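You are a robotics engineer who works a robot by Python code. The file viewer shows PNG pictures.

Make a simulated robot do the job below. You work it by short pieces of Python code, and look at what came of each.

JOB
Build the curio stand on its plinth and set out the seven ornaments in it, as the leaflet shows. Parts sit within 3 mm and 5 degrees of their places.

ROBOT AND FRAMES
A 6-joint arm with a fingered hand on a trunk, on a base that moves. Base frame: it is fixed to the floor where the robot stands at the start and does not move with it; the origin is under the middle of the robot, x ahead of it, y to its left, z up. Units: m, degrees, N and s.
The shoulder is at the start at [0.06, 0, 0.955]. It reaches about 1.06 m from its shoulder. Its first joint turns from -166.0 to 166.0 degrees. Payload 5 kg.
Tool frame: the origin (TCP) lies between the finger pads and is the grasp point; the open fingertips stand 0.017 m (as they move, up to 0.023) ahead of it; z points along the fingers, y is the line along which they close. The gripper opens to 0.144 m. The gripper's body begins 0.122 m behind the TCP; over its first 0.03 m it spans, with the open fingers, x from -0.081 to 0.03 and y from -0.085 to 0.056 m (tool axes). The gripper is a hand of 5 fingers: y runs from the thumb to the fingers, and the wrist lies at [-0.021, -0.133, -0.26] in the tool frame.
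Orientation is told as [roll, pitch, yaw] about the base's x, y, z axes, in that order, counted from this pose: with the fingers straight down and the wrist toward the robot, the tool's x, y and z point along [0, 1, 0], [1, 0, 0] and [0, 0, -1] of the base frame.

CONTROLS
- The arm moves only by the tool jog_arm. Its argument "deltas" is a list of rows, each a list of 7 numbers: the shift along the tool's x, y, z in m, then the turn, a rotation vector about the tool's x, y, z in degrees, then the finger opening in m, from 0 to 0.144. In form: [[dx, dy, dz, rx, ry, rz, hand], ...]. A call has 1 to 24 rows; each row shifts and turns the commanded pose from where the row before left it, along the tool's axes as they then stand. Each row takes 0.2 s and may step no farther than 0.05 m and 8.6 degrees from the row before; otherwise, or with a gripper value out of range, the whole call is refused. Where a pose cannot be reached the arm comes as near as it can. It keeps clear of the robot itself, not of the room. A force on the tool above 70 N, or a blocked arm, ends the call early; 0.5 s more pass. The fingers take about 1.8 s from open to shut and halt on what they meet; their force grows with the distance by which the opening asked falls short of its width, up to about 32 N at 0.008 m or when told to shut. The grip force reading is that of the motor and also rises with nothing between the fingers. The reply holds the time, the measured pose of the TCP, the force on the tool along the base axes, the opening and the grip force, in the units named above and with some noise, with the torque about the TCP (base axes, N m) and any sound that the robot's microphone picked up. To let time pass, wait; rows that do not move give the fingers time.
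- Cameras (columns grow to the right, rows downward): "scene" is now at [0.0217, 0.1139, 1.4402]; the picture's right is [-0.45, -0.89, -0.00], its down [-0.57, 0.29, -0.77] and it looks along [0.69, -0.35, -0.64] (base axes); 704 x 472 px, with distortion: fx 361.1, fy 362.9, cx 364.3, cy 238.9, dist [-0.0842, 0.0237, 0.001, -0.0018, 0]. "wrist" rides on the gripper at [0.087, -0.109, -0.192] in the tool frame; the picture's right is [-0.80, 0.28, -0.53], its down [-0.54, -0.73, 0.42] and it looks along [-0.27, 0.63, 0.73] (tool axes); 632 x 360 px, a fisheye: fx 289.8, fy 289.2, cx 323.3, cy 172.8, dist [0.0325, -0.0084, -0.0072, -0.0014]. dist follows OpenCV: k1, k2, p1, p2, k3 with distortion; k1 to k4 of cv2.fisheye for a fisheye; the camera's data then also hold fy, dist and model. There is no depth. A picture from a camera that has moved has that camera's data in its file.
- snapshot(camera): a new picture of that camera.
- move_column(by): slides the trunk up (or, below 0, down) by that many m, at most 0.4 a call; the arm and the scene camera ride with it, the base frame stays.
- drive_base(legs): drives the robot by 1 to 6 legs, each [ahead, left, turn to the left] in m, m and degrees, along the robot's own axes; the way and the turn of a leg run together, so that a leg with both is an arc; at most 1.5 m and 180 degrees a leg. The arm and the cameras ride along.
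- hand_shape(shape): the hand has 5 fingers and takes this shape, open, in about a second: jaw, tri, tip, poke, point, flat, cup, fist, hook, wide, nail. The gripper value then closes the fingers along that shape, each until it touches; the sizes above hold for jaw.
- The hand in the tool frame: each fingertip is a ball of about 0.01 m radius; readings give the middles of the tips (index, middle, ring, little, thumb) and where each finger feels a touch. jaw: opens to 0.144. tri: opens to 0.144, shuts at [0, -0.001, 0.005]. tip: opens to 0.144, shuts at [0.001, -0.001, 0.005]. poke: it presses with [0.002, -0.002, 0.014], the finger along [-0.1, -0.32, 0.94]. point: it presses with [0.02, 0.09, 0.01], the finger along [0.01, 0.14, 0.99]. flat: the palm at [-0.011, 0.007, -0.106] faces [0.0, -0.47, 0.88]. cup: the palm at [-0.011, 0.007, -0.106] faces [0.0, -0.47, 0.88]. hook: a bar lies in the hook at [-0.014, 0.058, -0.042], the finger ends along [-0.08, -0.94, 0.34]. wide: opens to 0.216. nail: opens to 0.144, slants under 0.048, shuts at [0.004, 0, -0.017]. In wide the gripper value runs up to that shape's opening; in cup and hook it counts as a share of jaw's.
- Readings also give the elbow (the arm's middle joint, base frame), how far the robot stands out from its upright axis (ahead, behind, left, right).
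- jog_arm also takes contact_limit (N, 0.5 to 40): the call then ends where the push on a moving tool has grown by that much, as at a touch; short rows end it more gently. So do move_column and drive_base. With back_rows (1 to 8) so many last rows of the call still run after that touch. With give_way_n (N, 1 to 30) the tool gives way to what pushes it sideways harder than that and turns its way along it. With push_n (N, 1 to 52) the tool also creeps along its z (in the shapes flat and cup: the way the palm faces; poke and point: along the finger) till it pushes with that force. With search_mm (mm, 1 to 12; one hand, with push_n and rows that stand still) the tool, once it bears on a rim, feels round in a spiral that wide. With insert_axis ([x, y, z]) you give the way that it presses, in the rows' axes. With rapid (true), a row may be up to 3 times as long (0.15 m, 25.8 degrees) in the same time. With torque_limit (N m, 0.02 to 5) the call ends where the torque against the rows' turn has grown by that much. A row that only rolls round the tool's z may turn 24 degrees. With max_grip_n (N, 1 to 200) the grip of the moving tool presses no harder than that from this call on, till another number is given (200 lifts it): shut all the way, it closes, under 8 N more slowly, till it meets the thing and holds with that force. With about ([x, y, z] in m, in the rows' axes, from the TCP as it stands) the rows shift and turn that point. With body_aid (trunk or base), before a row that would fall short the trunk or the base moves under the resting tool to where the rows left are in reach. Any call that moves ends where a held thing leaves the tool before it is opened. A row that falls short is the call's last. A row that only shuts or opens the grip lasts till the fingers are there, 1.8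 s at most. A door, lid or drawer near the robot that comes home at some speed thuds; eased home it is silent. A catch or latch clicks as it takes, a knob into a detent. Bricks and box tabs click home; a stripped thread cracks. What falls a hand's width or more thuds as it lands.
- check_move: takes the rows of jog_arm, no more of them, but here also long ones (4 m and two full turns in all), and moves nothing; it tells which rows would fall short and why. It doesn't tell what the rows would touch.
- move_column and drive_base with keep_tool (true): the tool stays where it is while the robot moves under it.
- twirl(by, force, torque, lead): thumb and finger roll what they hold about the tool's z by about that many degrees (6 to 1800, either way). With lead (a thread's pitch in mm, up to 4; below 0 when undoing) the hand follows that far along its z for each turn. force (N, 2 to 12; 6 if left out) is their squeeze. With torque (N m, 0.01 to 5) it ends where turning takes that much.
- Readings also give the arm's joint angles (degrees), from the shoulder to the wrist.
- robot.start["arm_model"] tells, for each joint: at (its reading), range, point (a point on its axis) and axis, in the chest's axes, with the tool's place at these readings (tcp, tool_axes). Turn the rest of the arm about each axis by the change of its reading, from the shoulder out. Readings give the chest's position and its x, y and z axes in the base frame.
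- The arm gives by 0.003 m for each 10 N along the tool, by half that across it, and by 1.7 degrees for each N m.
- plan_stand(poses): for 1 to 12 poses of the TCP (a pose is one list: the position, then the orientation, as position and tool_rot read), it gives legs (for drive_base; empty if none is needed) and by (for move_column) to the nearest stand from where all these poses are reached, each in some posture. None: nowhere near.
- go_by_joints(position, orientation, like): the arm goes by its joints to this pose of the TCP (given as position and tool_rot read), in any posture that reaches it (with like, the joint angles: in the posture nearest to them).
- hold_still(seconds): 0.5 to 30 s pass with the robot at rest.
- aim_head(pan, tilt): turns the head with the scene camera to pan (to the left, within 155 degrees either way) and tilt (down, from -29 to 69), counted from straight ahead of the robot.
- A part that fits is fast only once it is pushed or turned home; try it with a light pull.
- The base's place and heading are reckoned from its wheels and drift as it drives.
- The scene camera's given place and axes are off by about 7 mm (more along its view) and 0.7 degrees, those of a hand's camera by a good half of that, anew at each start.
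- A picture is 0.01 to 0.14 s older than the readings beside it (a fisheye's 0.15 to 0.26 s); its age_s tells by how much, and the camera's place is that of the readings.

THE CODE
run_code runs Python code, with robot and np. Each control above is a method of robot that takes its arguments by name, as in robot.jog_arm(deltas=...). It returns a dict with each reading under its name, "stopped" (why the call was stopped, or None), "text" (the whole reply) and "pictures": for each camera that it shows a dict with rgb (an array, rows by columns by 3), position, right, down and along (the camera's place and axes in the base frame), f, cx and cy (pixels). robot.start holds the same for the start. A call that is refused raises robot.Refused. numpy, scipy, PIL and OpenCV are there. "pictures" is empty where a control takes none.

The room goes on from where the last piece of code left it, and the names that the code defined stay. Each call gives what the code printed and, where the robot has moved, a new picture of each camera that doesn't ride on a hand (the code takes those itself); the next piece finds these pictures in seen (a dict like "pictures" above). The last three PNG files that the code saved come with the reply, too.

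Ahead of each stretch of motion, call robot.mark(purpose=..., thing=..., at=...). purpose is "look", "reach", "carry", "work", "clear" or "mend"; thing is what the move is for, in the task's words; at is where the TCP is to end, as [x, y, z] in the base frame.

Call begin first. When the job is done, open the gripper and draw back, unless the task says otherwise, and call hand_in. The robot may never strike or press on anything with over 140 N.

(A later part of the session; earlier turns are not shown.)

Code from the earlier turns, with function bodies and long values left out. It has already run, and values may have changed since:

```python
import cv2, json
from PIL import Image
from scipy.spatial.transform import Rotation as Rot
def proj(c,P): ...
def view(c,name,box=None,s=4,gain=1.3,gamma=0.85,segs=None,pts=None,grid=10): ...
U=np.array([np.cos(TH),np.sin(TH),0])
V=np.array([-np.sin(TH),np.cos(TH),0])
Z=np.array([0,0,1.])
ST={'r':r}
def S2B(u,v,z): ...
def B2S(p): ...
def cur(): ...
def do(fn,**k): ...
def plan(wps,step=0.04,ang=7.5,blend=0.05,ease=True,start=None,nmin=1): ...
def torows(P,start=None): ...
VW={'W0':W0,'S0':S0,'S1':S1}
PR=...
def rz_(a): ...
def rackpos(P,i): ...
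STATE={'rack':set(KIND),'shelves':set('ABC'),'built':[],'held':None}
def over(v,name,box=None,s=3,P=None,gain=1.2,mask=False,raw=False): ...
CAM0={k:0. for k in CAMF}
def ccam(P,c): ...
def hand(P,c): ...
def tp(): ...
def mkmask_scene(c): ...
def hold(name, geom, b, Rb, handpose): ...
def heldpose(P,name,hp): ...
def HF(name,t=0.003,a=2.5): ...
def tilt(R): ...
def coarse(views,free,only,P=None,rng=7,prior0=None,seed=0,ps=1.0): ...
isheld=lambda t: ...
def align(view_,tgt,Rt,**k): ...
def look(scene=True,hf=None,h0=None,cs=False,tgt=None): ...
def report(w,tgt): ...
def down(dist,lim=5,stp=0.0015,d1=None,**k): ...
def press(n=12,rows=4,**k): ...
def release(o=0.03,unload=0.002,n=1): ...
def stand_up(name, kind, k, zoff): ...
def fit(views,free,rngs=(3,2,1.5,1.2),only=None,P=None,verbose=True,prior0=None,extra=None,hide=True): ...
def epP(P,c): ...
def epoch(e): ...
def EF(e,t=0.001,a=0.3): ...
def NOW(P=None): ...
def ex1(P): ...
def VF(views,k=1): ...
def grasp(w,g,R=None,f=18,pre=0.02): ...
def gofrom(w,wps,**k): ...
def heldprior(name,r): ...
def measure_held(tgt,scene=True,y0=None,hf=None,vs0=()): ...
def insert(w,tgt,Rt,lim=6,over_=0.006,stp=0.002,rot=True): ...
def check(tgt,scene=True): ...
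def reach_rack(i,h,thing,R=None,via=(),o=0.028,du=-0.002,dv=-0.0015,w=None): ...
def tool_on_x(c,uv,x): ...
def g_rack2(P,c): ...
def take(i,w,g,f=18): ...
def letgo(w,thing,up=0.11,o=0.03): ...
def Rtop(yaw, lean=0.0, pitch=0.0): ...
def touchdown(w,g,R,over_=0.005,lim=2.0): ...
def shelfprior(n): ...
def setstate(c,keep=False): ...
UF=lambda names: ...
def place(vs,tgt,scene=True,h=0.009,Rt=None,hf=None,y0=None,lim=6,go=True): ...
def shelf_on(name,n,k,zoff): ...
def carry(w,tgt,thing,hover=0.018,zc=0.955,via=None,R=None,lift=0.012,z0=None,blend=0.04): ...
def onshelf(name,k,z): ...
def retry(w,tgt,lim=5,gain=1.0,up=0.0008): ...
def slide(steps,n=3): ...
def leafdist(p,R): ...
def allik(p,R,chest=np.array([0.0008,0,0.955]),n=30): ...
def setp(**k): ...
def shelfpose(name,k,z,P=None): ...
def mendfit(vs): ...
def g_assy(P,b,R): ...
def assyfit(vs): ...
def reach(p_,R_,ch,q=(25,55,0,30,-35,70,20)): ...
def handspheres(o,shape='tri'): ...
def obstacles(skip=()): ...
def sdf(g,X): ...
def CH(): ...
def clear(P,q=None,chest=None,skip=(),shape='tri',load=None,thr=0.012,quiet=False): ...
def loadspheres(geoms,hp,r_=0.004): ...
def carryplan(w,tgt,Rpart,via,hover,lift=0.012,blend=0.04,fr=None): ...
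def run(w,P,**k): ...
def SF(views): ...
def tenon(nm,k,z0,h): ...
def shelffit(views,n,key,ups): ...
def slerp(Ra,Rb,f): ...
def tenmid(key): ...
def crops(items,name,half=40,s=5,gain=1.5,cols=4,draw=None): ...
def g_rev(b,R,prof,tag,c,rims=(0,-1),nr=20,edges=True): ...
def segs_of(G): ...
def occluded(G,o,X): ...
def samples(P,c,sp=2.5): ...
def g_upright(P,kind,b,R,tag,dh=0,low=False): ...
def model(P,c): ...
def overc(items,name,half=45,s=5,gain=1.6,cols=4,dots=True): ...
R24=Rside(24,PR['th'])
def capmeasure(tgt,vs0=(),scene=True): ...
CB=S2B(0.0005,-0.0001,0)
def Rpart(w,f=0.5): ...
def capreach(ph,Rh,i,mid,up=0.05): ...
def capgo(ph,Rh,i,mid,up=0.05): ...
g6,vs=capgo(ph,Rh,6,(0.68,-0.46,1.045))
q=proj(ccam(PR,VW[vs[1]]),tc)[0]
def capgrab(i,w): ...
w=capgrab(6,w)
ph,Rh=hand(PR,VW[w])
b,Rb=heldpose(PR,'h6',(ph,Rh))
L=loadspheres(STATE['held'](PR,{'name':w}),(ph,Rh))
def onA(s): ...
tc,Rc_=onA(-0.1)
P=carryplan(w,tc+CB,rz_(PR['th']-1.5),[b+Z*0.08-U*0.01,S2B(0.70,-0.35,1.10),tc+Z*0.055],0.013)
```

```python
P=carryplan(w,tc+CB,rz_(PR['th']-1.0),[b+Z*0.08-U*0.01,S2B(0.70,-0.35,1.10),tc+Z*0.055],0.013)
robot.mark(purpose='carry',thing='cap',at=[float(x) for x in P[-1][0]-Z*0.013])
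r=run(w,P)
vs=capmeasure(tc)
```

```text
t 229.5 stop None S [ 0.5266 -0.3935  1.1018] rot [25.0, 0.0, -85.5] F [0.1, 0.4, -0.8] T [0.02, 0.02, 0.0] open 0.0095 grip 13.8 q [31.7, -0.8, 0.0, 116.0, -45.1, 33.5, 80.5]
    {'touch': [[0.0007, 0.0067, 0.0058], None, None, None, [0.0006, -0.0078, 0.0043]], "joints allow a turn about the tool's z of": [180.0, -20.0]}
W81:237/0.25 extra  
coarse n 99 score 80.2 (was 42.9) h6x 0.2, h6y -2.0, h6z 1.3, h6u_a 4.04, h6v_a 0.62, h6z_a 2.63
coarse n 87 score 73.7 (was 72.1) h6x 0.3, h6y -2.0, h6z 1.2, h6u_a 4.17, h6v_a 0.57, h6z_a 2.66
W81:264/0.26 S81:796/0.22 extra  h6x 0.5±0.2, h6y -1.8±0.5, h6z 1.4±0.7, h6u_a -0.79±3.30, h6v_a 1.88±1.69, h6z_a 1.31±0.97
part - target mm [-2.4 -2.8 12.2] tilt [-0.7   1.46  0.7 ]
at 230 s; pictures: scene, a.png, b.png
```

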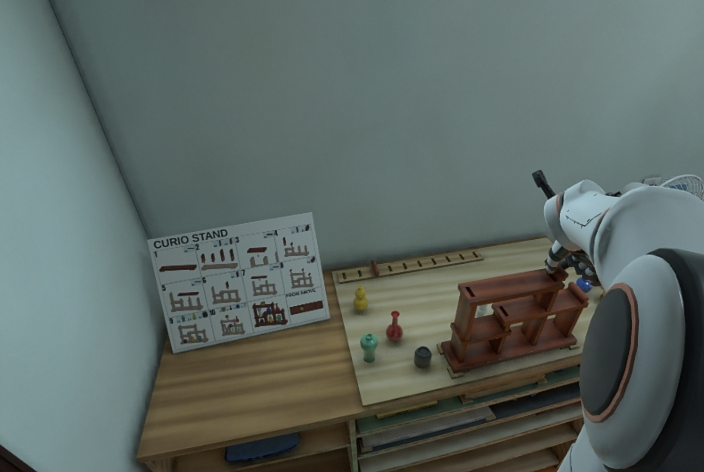

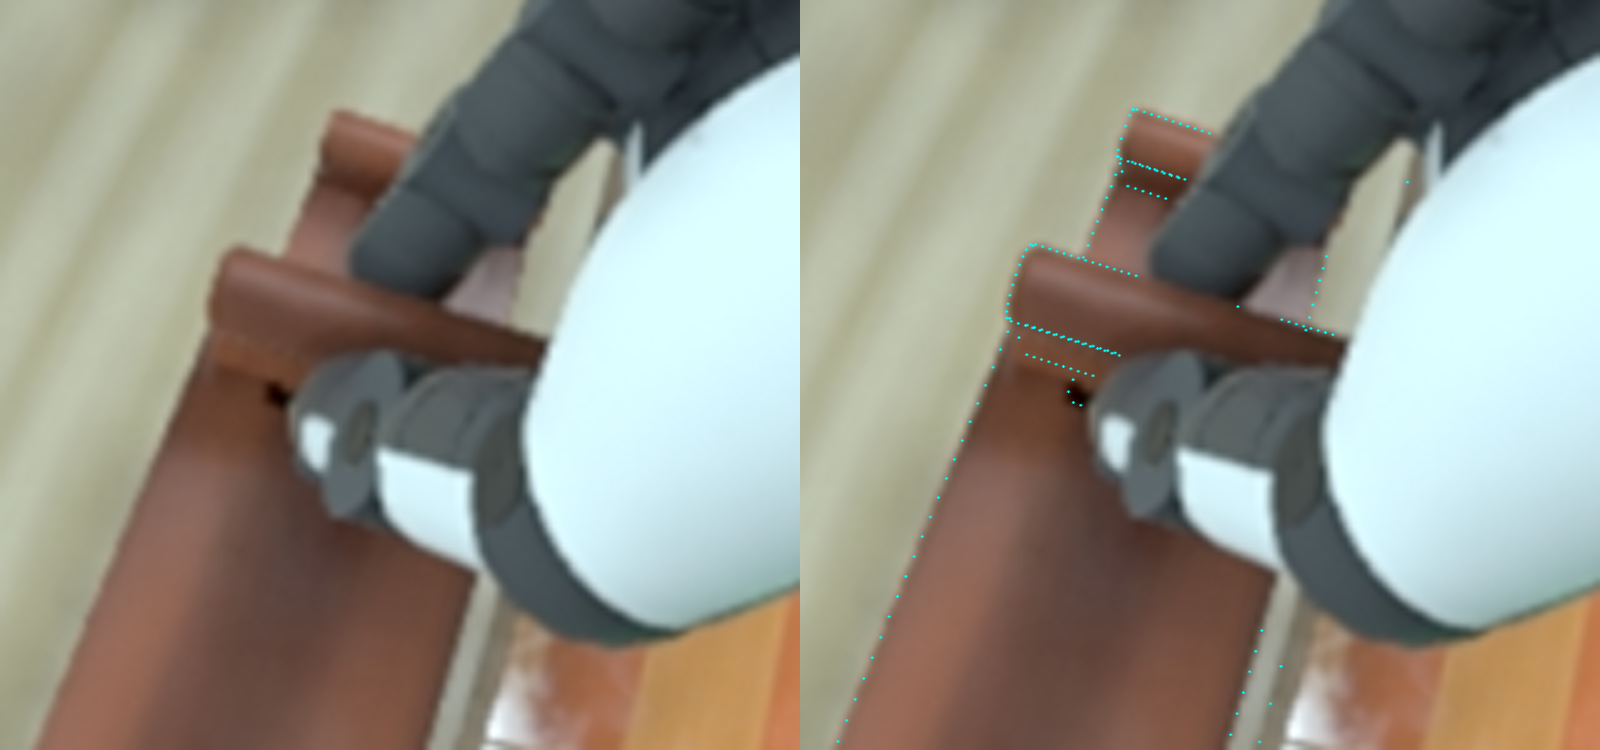

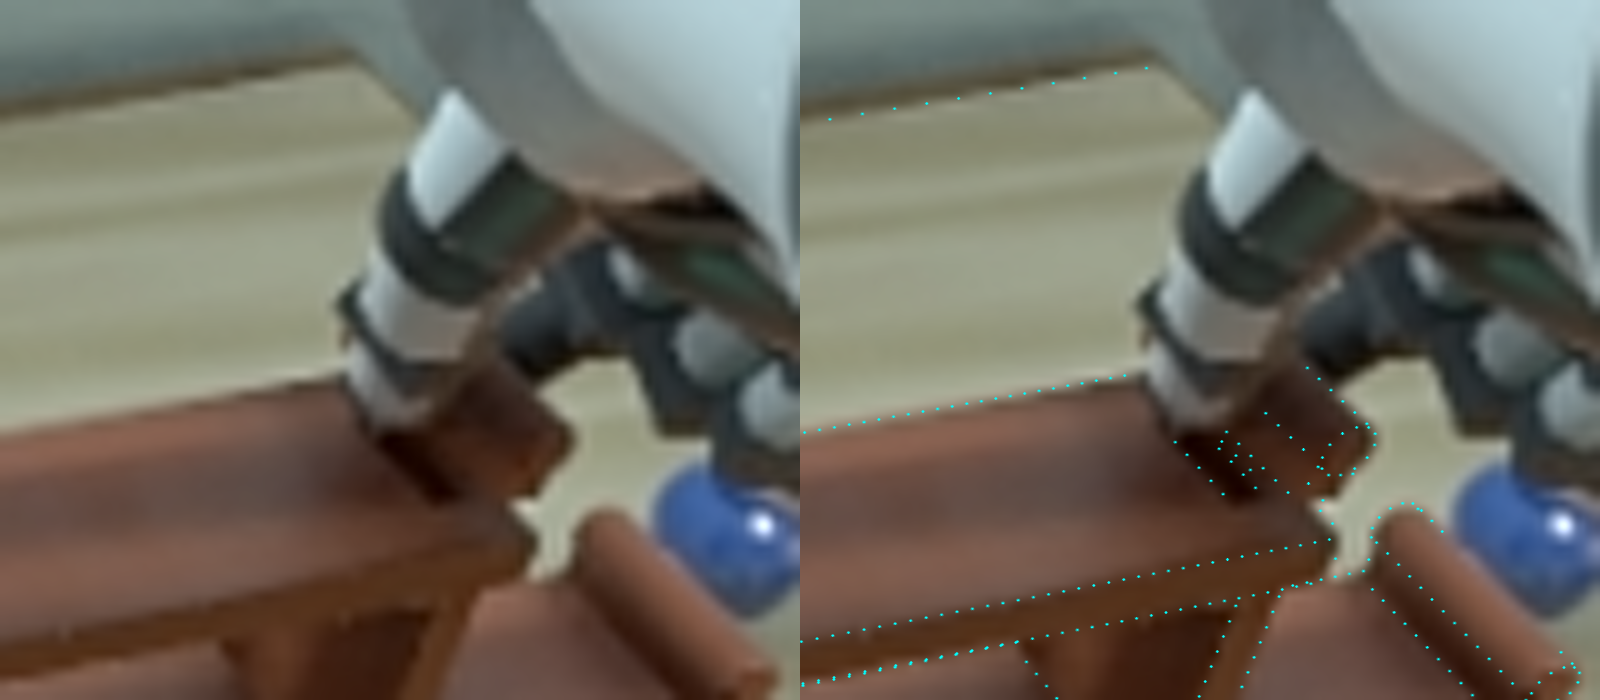

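```python
n='h6'; keep={k:PR[k] for k in PR if k.startswith('h6')}
T=[]
for ua in (6,10,14,18):
    PR.update(keep); PR['h6u_a']=ua
    hf={n+'x':.001,n+'y':.002,n+'z':.0012,n+'u_a':1.5,n+'v_a':2.,n+'z_a':3.}; h0={k:0. for k in hf}; h0[n+'u_a']=ua; h0[n+'y']=-0.002
    PR['h6y']=-0.0018-0.004*np.radians(ua)
    fit(vs,{**hf},rngs=(1.5,1.0,1.0),prior0={**CAM0,**h0},only=isheld); report(vs[0],tc)
    over(vs[0],'a.png',(265,205,335,270),6,raw=False,gain=1.6); a=np.array(Image.open('a.png'))
    q=proj(ccam(PR,VW[vs[1]]),tc)[0]; over(vs[1],'b.png',(int(q[0])-12,int(q[1])-18,int(q[0])+23,int(q[1])+12),12,gain=1.8); bb=np.array(Image.open('b.png')); T.append(np.concatenate([a,bb],0))
Image.fromarray(np.concatenate(T,1)).save('a.png')
view(VW[vs[0]],'b.png',(265,205,335,270),12,1.9,grid=0)
```

```text
W81:35/0.32 S81:23/0.36 extra  h6x 0.5±0.2, h6y -2.4±0.4, h6z 1.1±0.7, h6u_a 6.36±1.36, h6v_a 1.25±1.39, h6z_a 1.80±0.92
part - target mm [-2.2 -0.9 12.4] tilt [6.44 0.8  1.21]
W81:35/0.20 S81:23/0.53 extra  h6x 0.5±0.2, h6y -2.6±0.4, h6z 1.0±0.7, h6u_a 9.90±1.26, h6v_a 1.41±1.38, h6z_a 1.54±0.95
part - target mm [-2.3 -0.  12.6] tilt [9.98 0.94 0.97]
W81:32/0.22 S81:22/0.49 extra  h6x 0.5±0.2, h6y -2.8±0.4, h6z 0.9±0.7, h6u_a 13.68±1.32, h6v_a 1.44±1.36, h6z_a 1.46±1.01
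part - target mm [-2.3  1.  12.9] tilt [13.77  0.94  0.91]
W81:24/0.17 S81:23/0.60 extra  h6x 0.5±0.2, h6y -2.9±0.4, h6z 0.8±0.8, h6u_a 17.68±1.45, h6v_a 1.40±1.35, h6z_a 1.47±1.07
part - target mm [-2.3  2.1 13.3] tilt [17.76  0.88  0.93]
at 230 s; pictures: a.png, b.png
```

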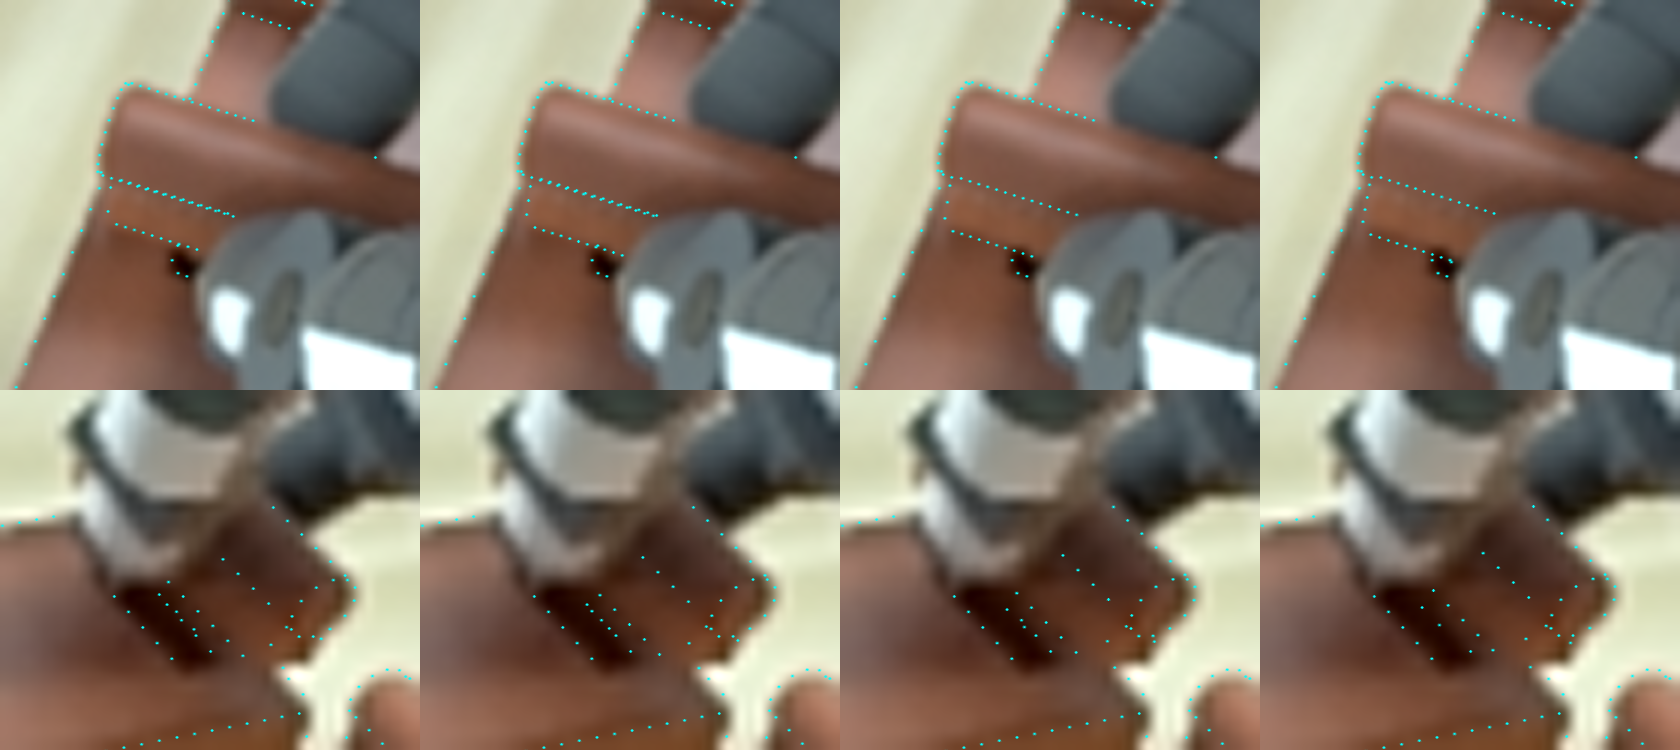

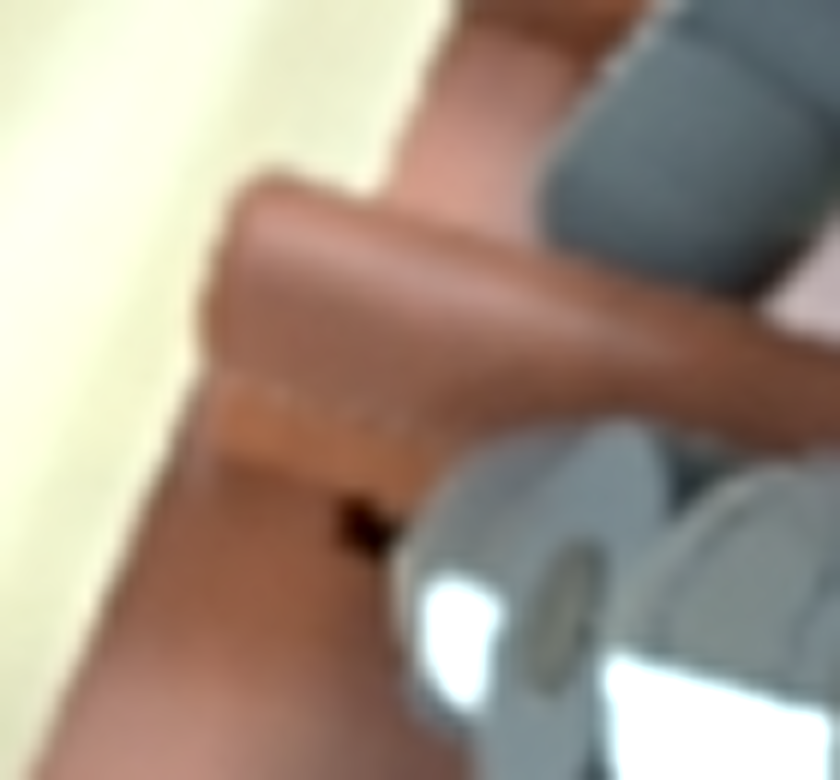

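```python
T=[]
for v in ('W73','W74','W75','W76','W79','W80','W81','W77'):
    im=VW[v]['rgb'][208:258,272:322].astype(np.float32); im=im/np.percentile(im[...,0],60)*150
    t=np.clip(cv2.resize(im,None,fx=9,fy=9,interpolation=cv2.INTER_CUBIC),0,255).astype(np.uint8); cv2.putText(t,v,(4,16),0,.5,(0,0,255),1)
    for y in range(0,450,45): cv2.line(t,(0,y),(8,y),(0,0,255),1)
    T.append(t)
Image.fromarray(np.concatenate([np.concatenate(T[:4],1),np.concatenate(T[4:],1)],0)).save('a.png')
```

```text
at 230 s; pictures: a.png
```

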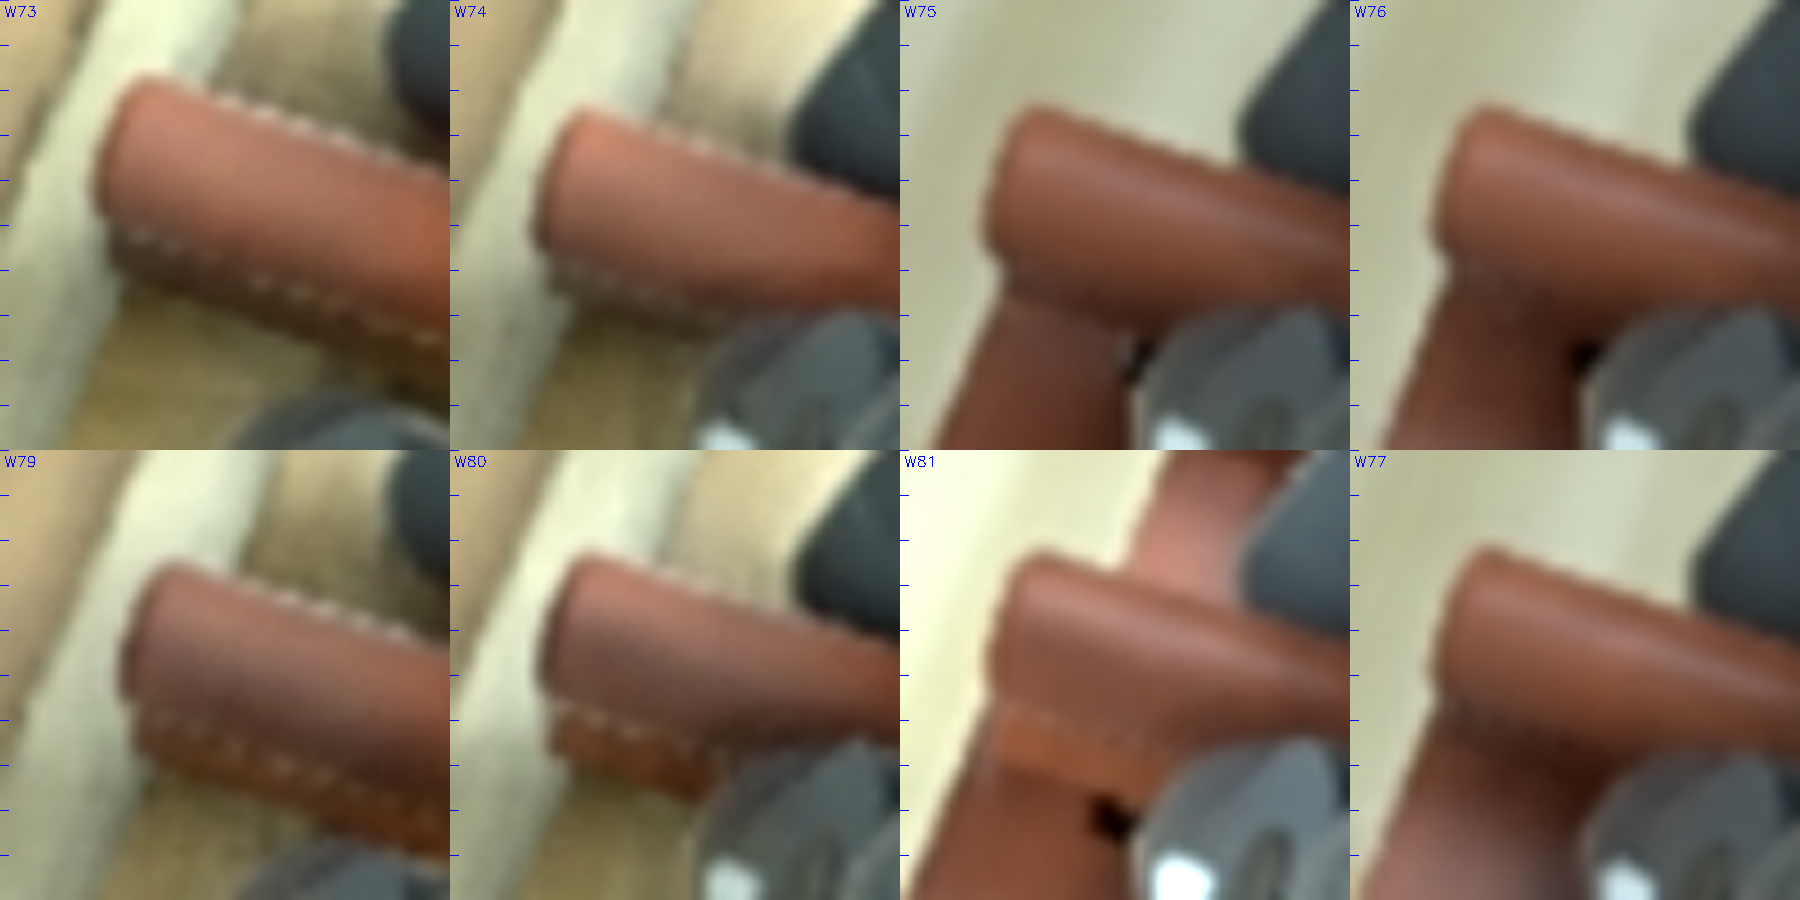

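```python
def capfit(views,tgt,ua,sd=1.0):
    n=STATE['hname']; hf={n+'x':.001,n+'y':.002,n+'z':.001,n+'u_a':sd,n+'v_a':1.5,n+'z_a':3.}; h0={k:0. for k in hf}; h0[n+'u_a']=ua
    fit(views,{**hf,**VF([v for v in views if v[0]=='W']),**SF([v for v in views if v[0]=='S'])},rngs=(1.3,1.0,1.0),prior0={**CAM0,**h0})
    w=[v for v in views if v[0]=='W'][-1]; b,Rb=report(w,tgt); print('tenon tip - slot',np.round(B2S(b-Rb[:,2]*0.006-tgt)*1e3,1))
    over(w,'a.png',(240,170,400,320),5,raw=True,gain=1.3); s=[v for v in views if v[0]=='S'][-1]
    q=proj(ccam(PR,VW[s]),tgt)[0]; over(s,'b.png',(q[0]-40,q[1]-45,q[0]+40,q[1]+25),10,raw=True)
PR['cR']=0.007; PR['h6u_a']=5.5; PR['h6y']=-0.0024
capfit(vs,tc,5.5)
vsA=vs
r=align(vs[0],tc+CB-V*0.0002+Z*0.0085,Rpart(vs[0],0.65)@rz_(-0.4))
vs=look(scene=True); capfit(vsA+vs,tc,5.5)
```

```text
W81:269/0.25 S81:793/0.22 extra  h6x 0.4±0.2, h6y -2.1±0.4, h6z 1.0±0.7, h6u_a 5.66±0.94, h6v_a 0.95±1.15, h6z_a 1.79±0.84
part - target mm [-2.2 -0.9 12.4] tilt [5.75 0.51 1.21]
tenon tip - slot [-2.3 -0.3  6.4]
t 230.7 stop None S [ 0.5292 -0.39    1.0984] rot [24.8, -3.7, -87.3] F [0.4, 0.3, -0.4] T [0.02, 0.0, 0.0] open 0.0095 grip 13.9 q [28.7, -0.9, 0.0, 118.0, -58.4, 34.6, 94.3]
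    {'touch': [[0.0014, 0.0069, 0.007], None, None, None, [-0.0003, -0.0087, 0.0033]], "joints allow a turn about the tool's z of": [180.0, -30.0]}
    err mm [0.1 1.6 0.4] deg [ 0.05  0.59 -0.21]
W82:225/0.25 extra  
W81:270/0.25 S81:792/0.22 W82:263/0.25 S82:779/0.22 extra  h6x 0.4±0.2, h6y -1.9±0.3, h6z 1.2±0.6, h6u_a 5.75±0.85, h6v_a 1.27±0.95, h6z_a 1.84±0.64
part - target mm [ 0.8 -0.6  8.3] tilt [ 1.95  1.02 -0.58]
tenon tip - slot [ 0.7 -0.4  2.4]
at 231 s; pictures: scene, a.png, b.png
```

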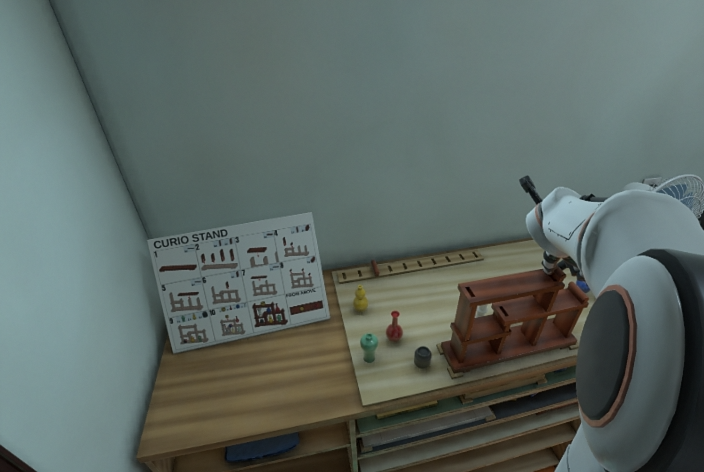

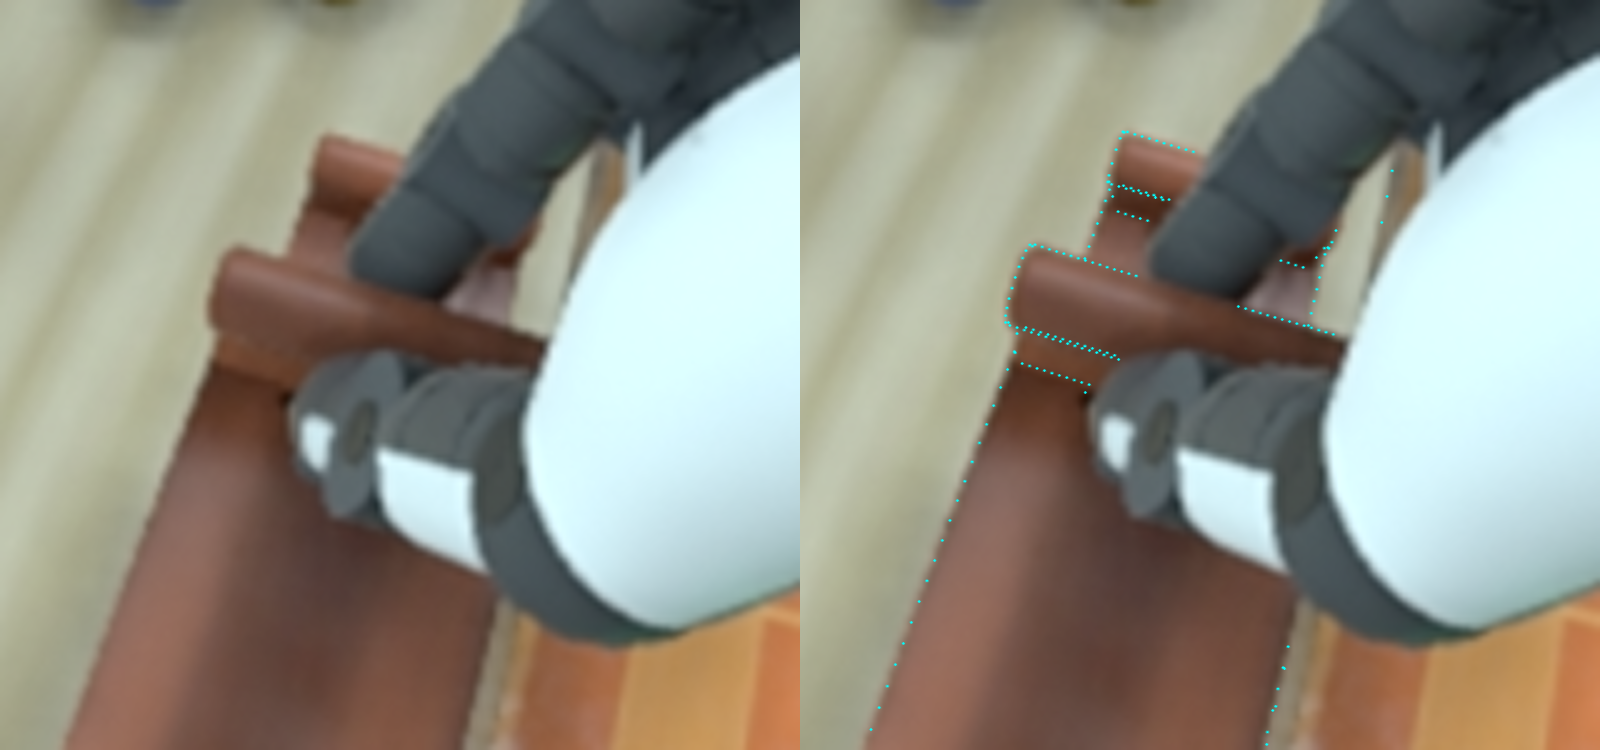

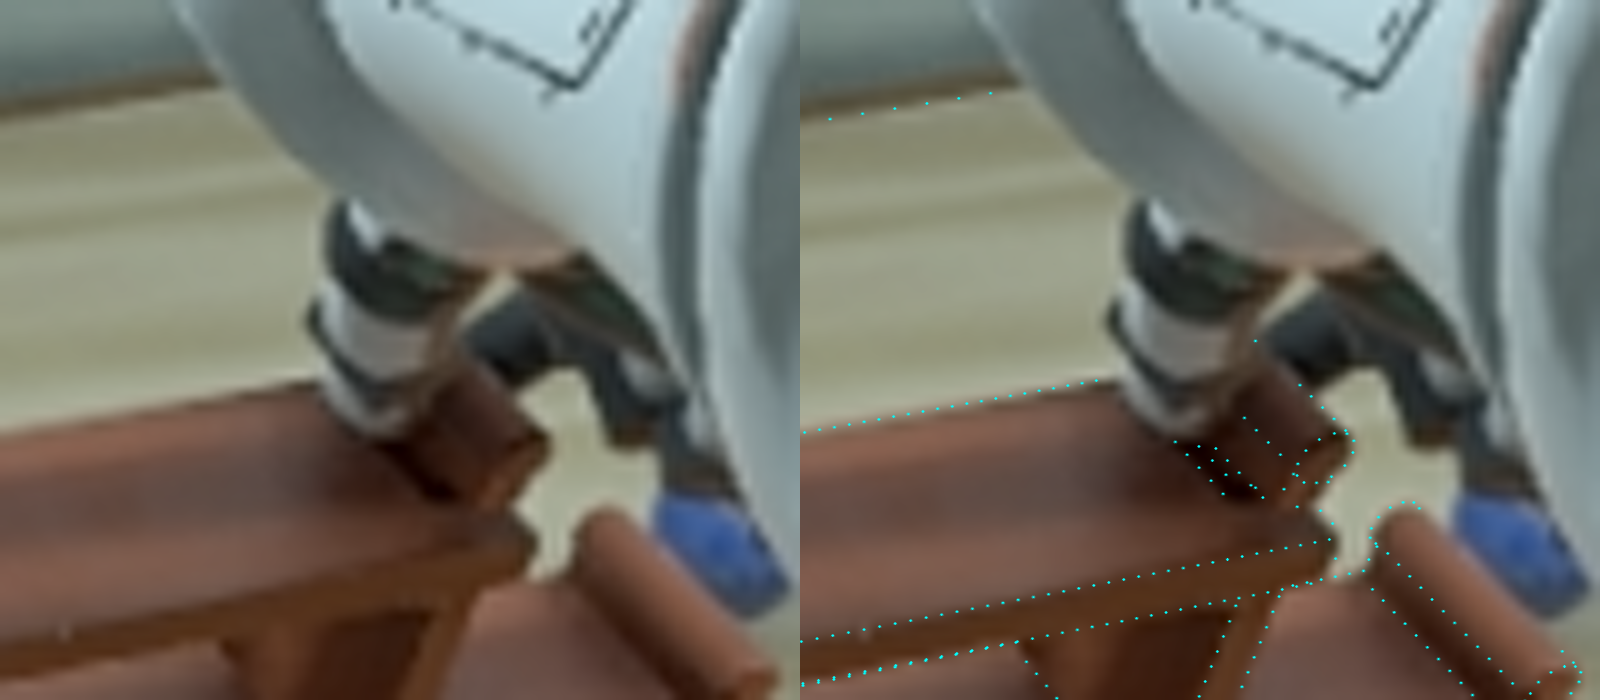

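```python
r=down(0.014,lim=3.5,stp=0.002,d1=(0,0.0002,0))
vs=look(scene=True); capfit(vs,tc,5.0,2.0); print(np.round(B2S(hand(PR,VW[vs[0]])[0]-tc)*1e3,1))
```

```text
t 232.2 stop stopped in row 5: the force on the tool changed by as much as was asked; the commanded pose now lies on the row's line, as far along as the tool got S [ 0.5319 -0.3915  1.0957] rot [25.2, -3.9, -87.3] F [-1.6, 1.4, -0.4] T [0.02, 0.07, 0.03] open 0.0091 grip 14.4 q [28.8, -0.6, 0.0, 118.3, -59.2, 33.7, 95.7]
    {'touch': [[0.0009, 0.0074, 0.0064], None, None, None, [0.0006, -0.0079, 0.0041]], "joints allow a turn about the tool's z of": [180.0, -30.0], 'stopped in row 5': "the force on the tool changed by as much as was asked; the commanded pose now lies on the row's line, as far along as the tool got"}
    moved [ 2.7 -1.5 -2.7]
W83:220/0.28 extra  
W83:248/0.27 S83:780/0.28 extra  h6x 0.7±0.2, h6y -1.8±0.4, h6z 1.0±0.7, h6u_a 5.70±1.46, h6v_a 1.24±1.05, h6z_a 2.26±0.78
part - target mm [ 2.4 -1.2  5.2] tilt [ 1.89  0.47 -0.08]
tenon tip - slot [ 2.4 -1.  -0.8]
[-0.6 -2.7 23.2]
at 232 s; pictures: scene, a.png, b.png
```

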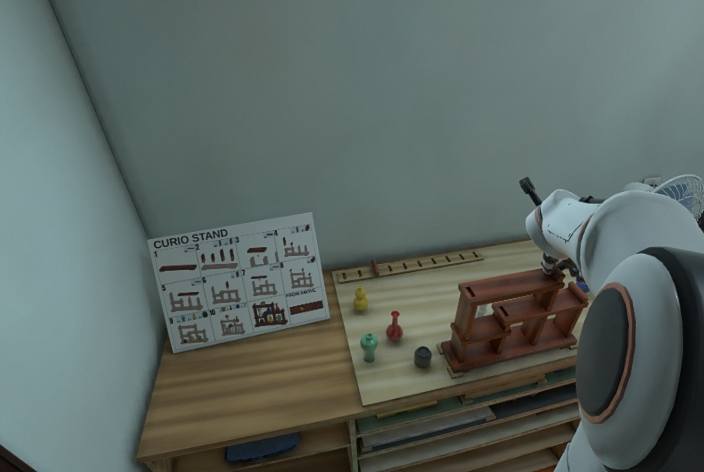

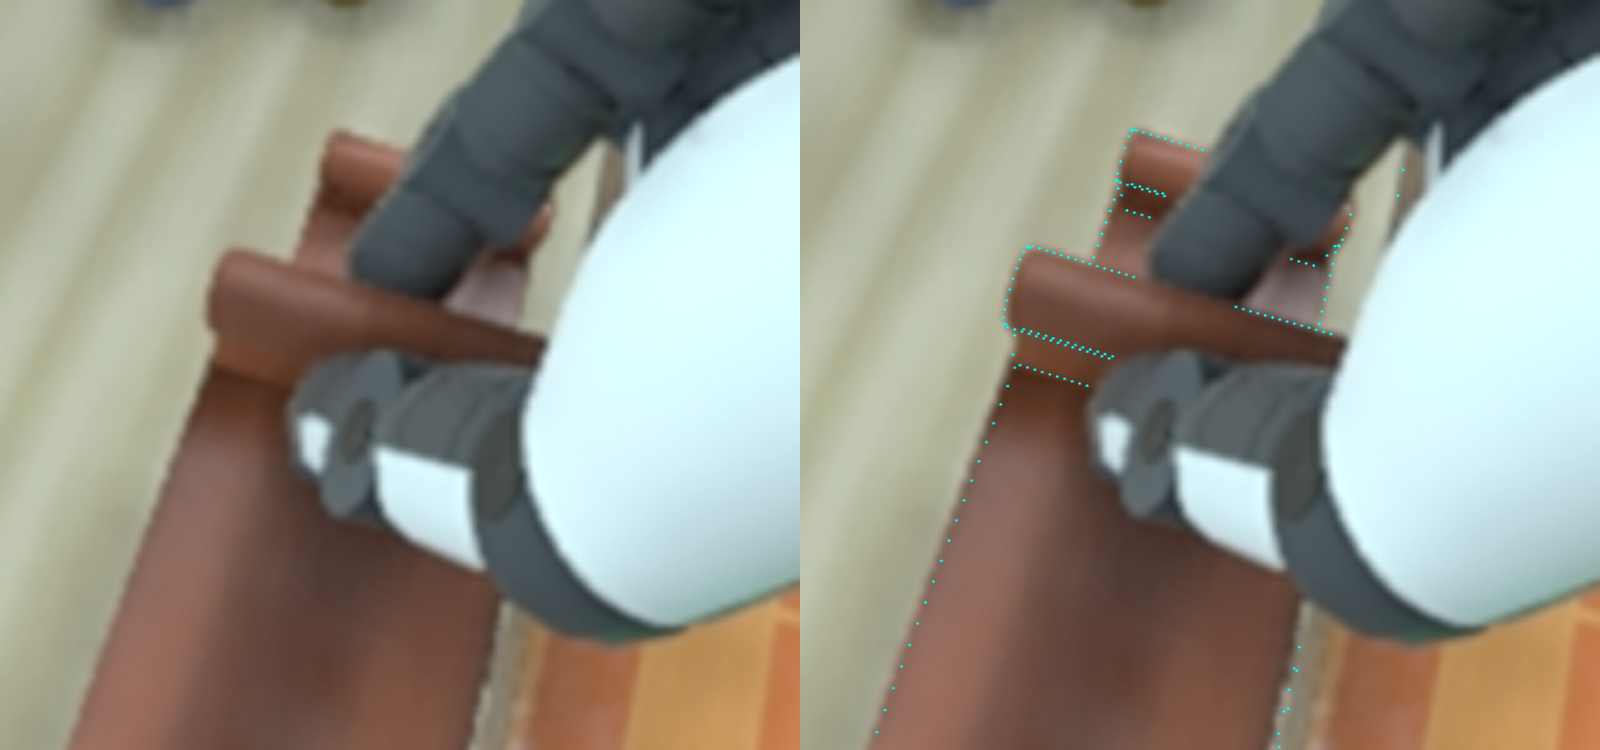

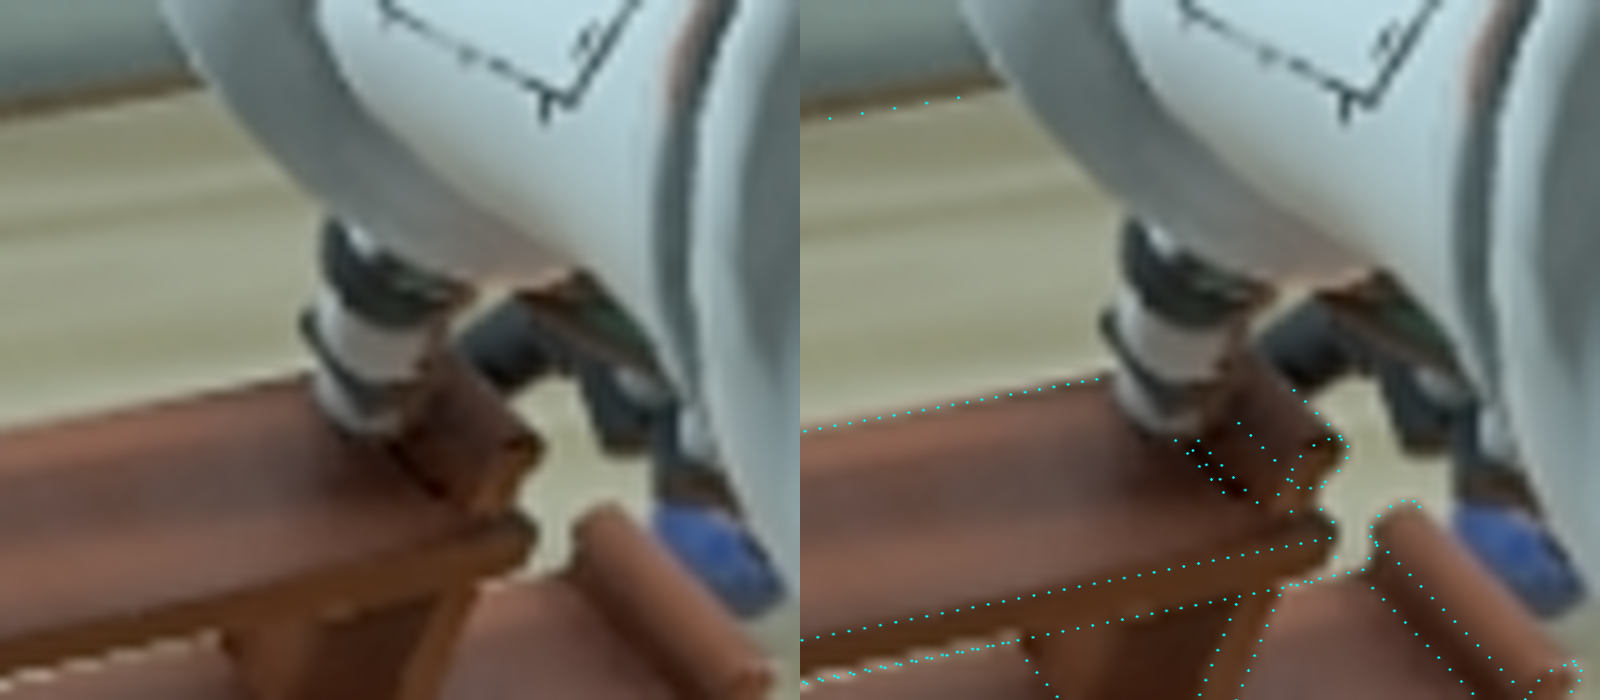

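```python
robot.mark(purpose='mend',thing='cap',at=[float(x) for x in cur()[0]-Z*0.005])
r=retry(vs[0],tc+S2B(0.0006,-0.0004,0),lim=3.5,up=0.001)
vs=look(scene=True); capfit(vs,tc,5.0,2.0); print(np.round(B2S(hand(PR,VW[vs[0]])[0]-tc)*1e3,1))
```

```text
t 234.1 stop stopped in row 7: the force on the tool changed by as much as was asked; the commanded pose now lies on the row's line, as far along as the tool got S [ 0.5293 -0.389   1.0903] rot [25.2, -3.9, -87.3] F [-0.1, -0.2, 0.3] T [0.01, 0.02, 0.03] open 0.0091 grip 13.8 q [28.8, -0.6, 0.0, 119.1, -60.1, 33.2, 97.1]
    {'touch': [[0.001, 0.0072, 0.0067], None, None, None, [0.0009, -0.0081, 0.0044]], "joints allow a turn about the tool's z of": [180.0, -280.0], 'stopped in row 7': "the force on the tool changed by as much as was asked; the commanded pose now lies on the row's line, as far along as the tool got"}
    moved [-2.6  2.5 -5.4] to go was 5.2
W84:219/0.24 extra  
W84:253/0.24 S84:778/0.24 extra  h6x 0.7±0.2, h6y -1.9±0.5, h6z 1.0±0.8, h6u_a 5.34±1.75, h6v_a 1.40±1.15, h6z_a 0.42±0.81
part - target mm [ 0.6 -0.3  0.4] tilt [ 1.61  0.54 -1.9 ]
tenon tip - slot [ 0.5 -0.2 -5.6]
[-2.5 -1.5 18.5]
at 234 s; pictures: scene, a.png, b.png
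```

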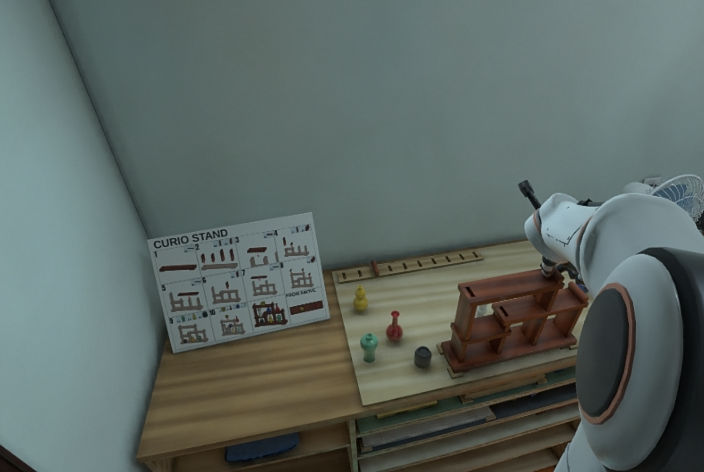

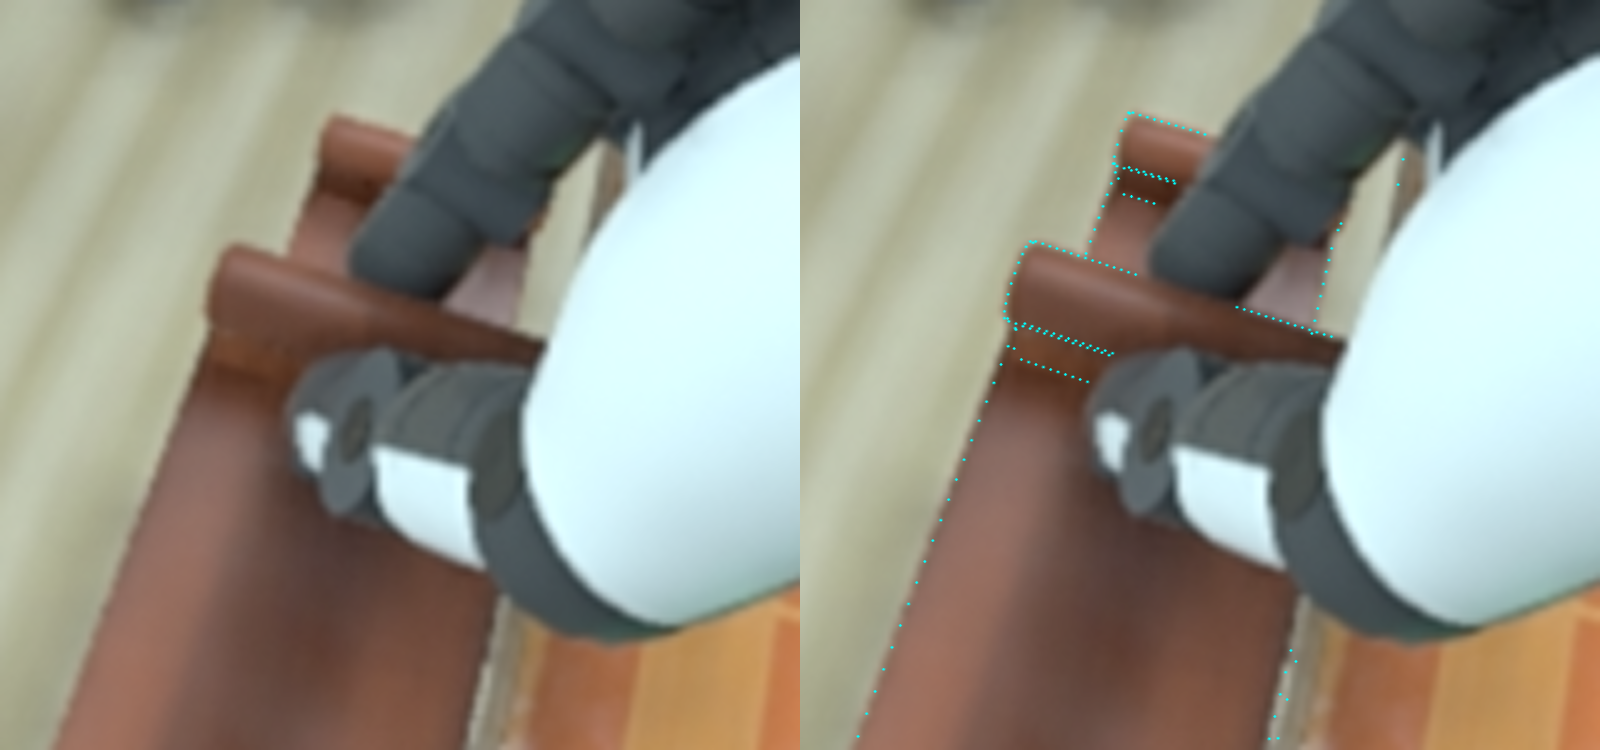

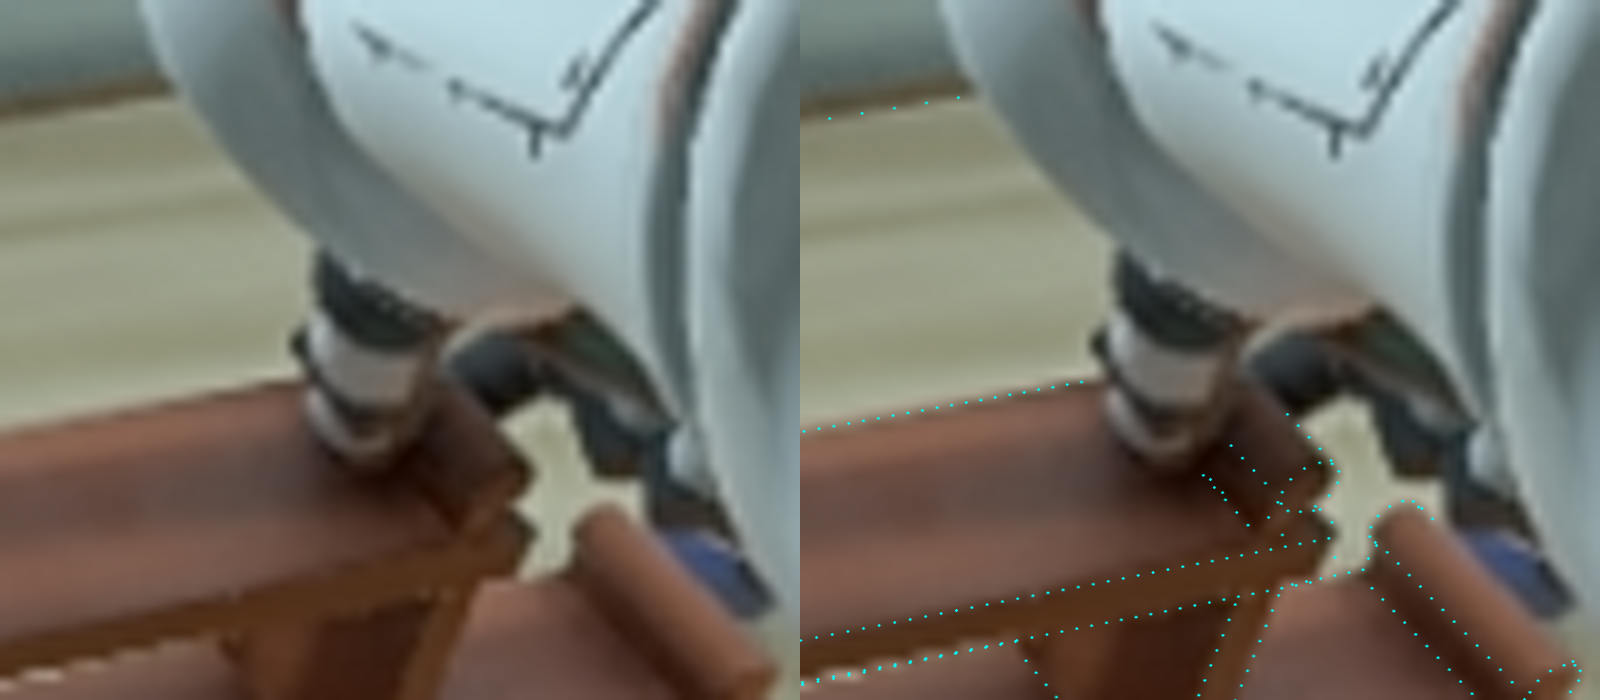

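```python
w=vs[0]; ph,Rh=hand(PR,VW[w])
stand_up('K3','C',3,lambda P:0.208); PR['K3x']=-0.0008; PR['K3y']=-0.0006
ST['o']=0.028; g=rackpos(PR,3)+Z*0.0175
P=plan([(ph+Z*0.045,Rh,0.028),(S2B(0.68,-0.28,1.11),R24,0.03),(g-U*0.035+Z*0.09,R24,0.03),(g+Z*0.016,R24,0.03)],blend=0.035,start=(ph,Rh)); ST['o']=0
q,best,em=clear(P,shape='tip',thr=0.025)
bad=[k for k,v in best.items() if v[0]<0.008 and v[1]>0]
if not bad:
    g3,vs=capgo(ph,Rh,3,(0.68,-0.28,1.11),up=0.045); w=vs[0]
    q=proj(ccam(PR,VW[vs[1]]),tc)[0]; over(vs[1],'b.png',(q[0]-40,q[1]-45,q[0]+40,q[1]+25),10,raw=True)
```

```text
n 17 ik err 0.0000 q end [-10  61   0  54 -67  66 111] q4 54..117 q6 35..66 max step 6 | thumbtip/K3i 13@0, thumb/K3i 13@0, indextip/r3i 14@16, index/r3i 14@16, thumbtip/r3i 14@16, thumb/r3i 14@16, indextip/rack 16@16, thumbtip/rack 16@16, indextip/r3 17@16, index/r3 17@16, indextip/K3i 18@0, index/K3i 18@0, thumbtip/r3 18@16, thumb/r3 18@16, thumbtip/K3 18@0, thumb/K3 18@0, thumbtip/SA 19@0, index/rack 20@16, thumb/rack 21@16, indextip/K3 22@0, index/K3 22@0, thumb/SA 24@0, indextip/table 25@16, thumbtip/table 25@16
t 235.6 stop None S [ 0.5301 -0.3902  1.09  ] rot [25.4, -3.9, -87.2] F [0.0, -0.8, 2.7] T [0.04, 0.01, 0.04] open 0.0308 grip 0.2 q [28.9, -0.7, 0.0, 119.1, -59.9, 33.1, 96.9]
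    {'mean force': [-0.16, -0.22, 1.3], 'touch': [None, None, None, None, [-0.0072, -0.0323, 0.0159]], "joints allow a turn about the tool's z of": [180.0, -280.0]}
t 240.1 stop None S [ 0.8955 -0.0755  0.882 ] rot [23.9, 0.1, -85.0] F [-0.2, -0.4, 0.2] T [0.0, 0.0, 0.02] open 0.0261 grip 0.0 q [-10.1, 60.0, 0.0, 56.0, -67.3, 65.4, 111.5]
    {"joints allow a turn about the tool's z of": [20.0, -60.0]}
W85:730/0.29 extra  
hand - aim [ 0.5  0.4 14.6] [-0.03  0.32 -0.28] [[-0.0007, 0.0254, 0.0058], [-0.0131, -0.0052, -0.0674], [-0.0346, -0.0104, -0.0786], [-0.0509, -0.0111, -0.0883], [0.0001, -0.0262, 0.0055]]
at 240 s; pictures: scene, a.png, b.png
```

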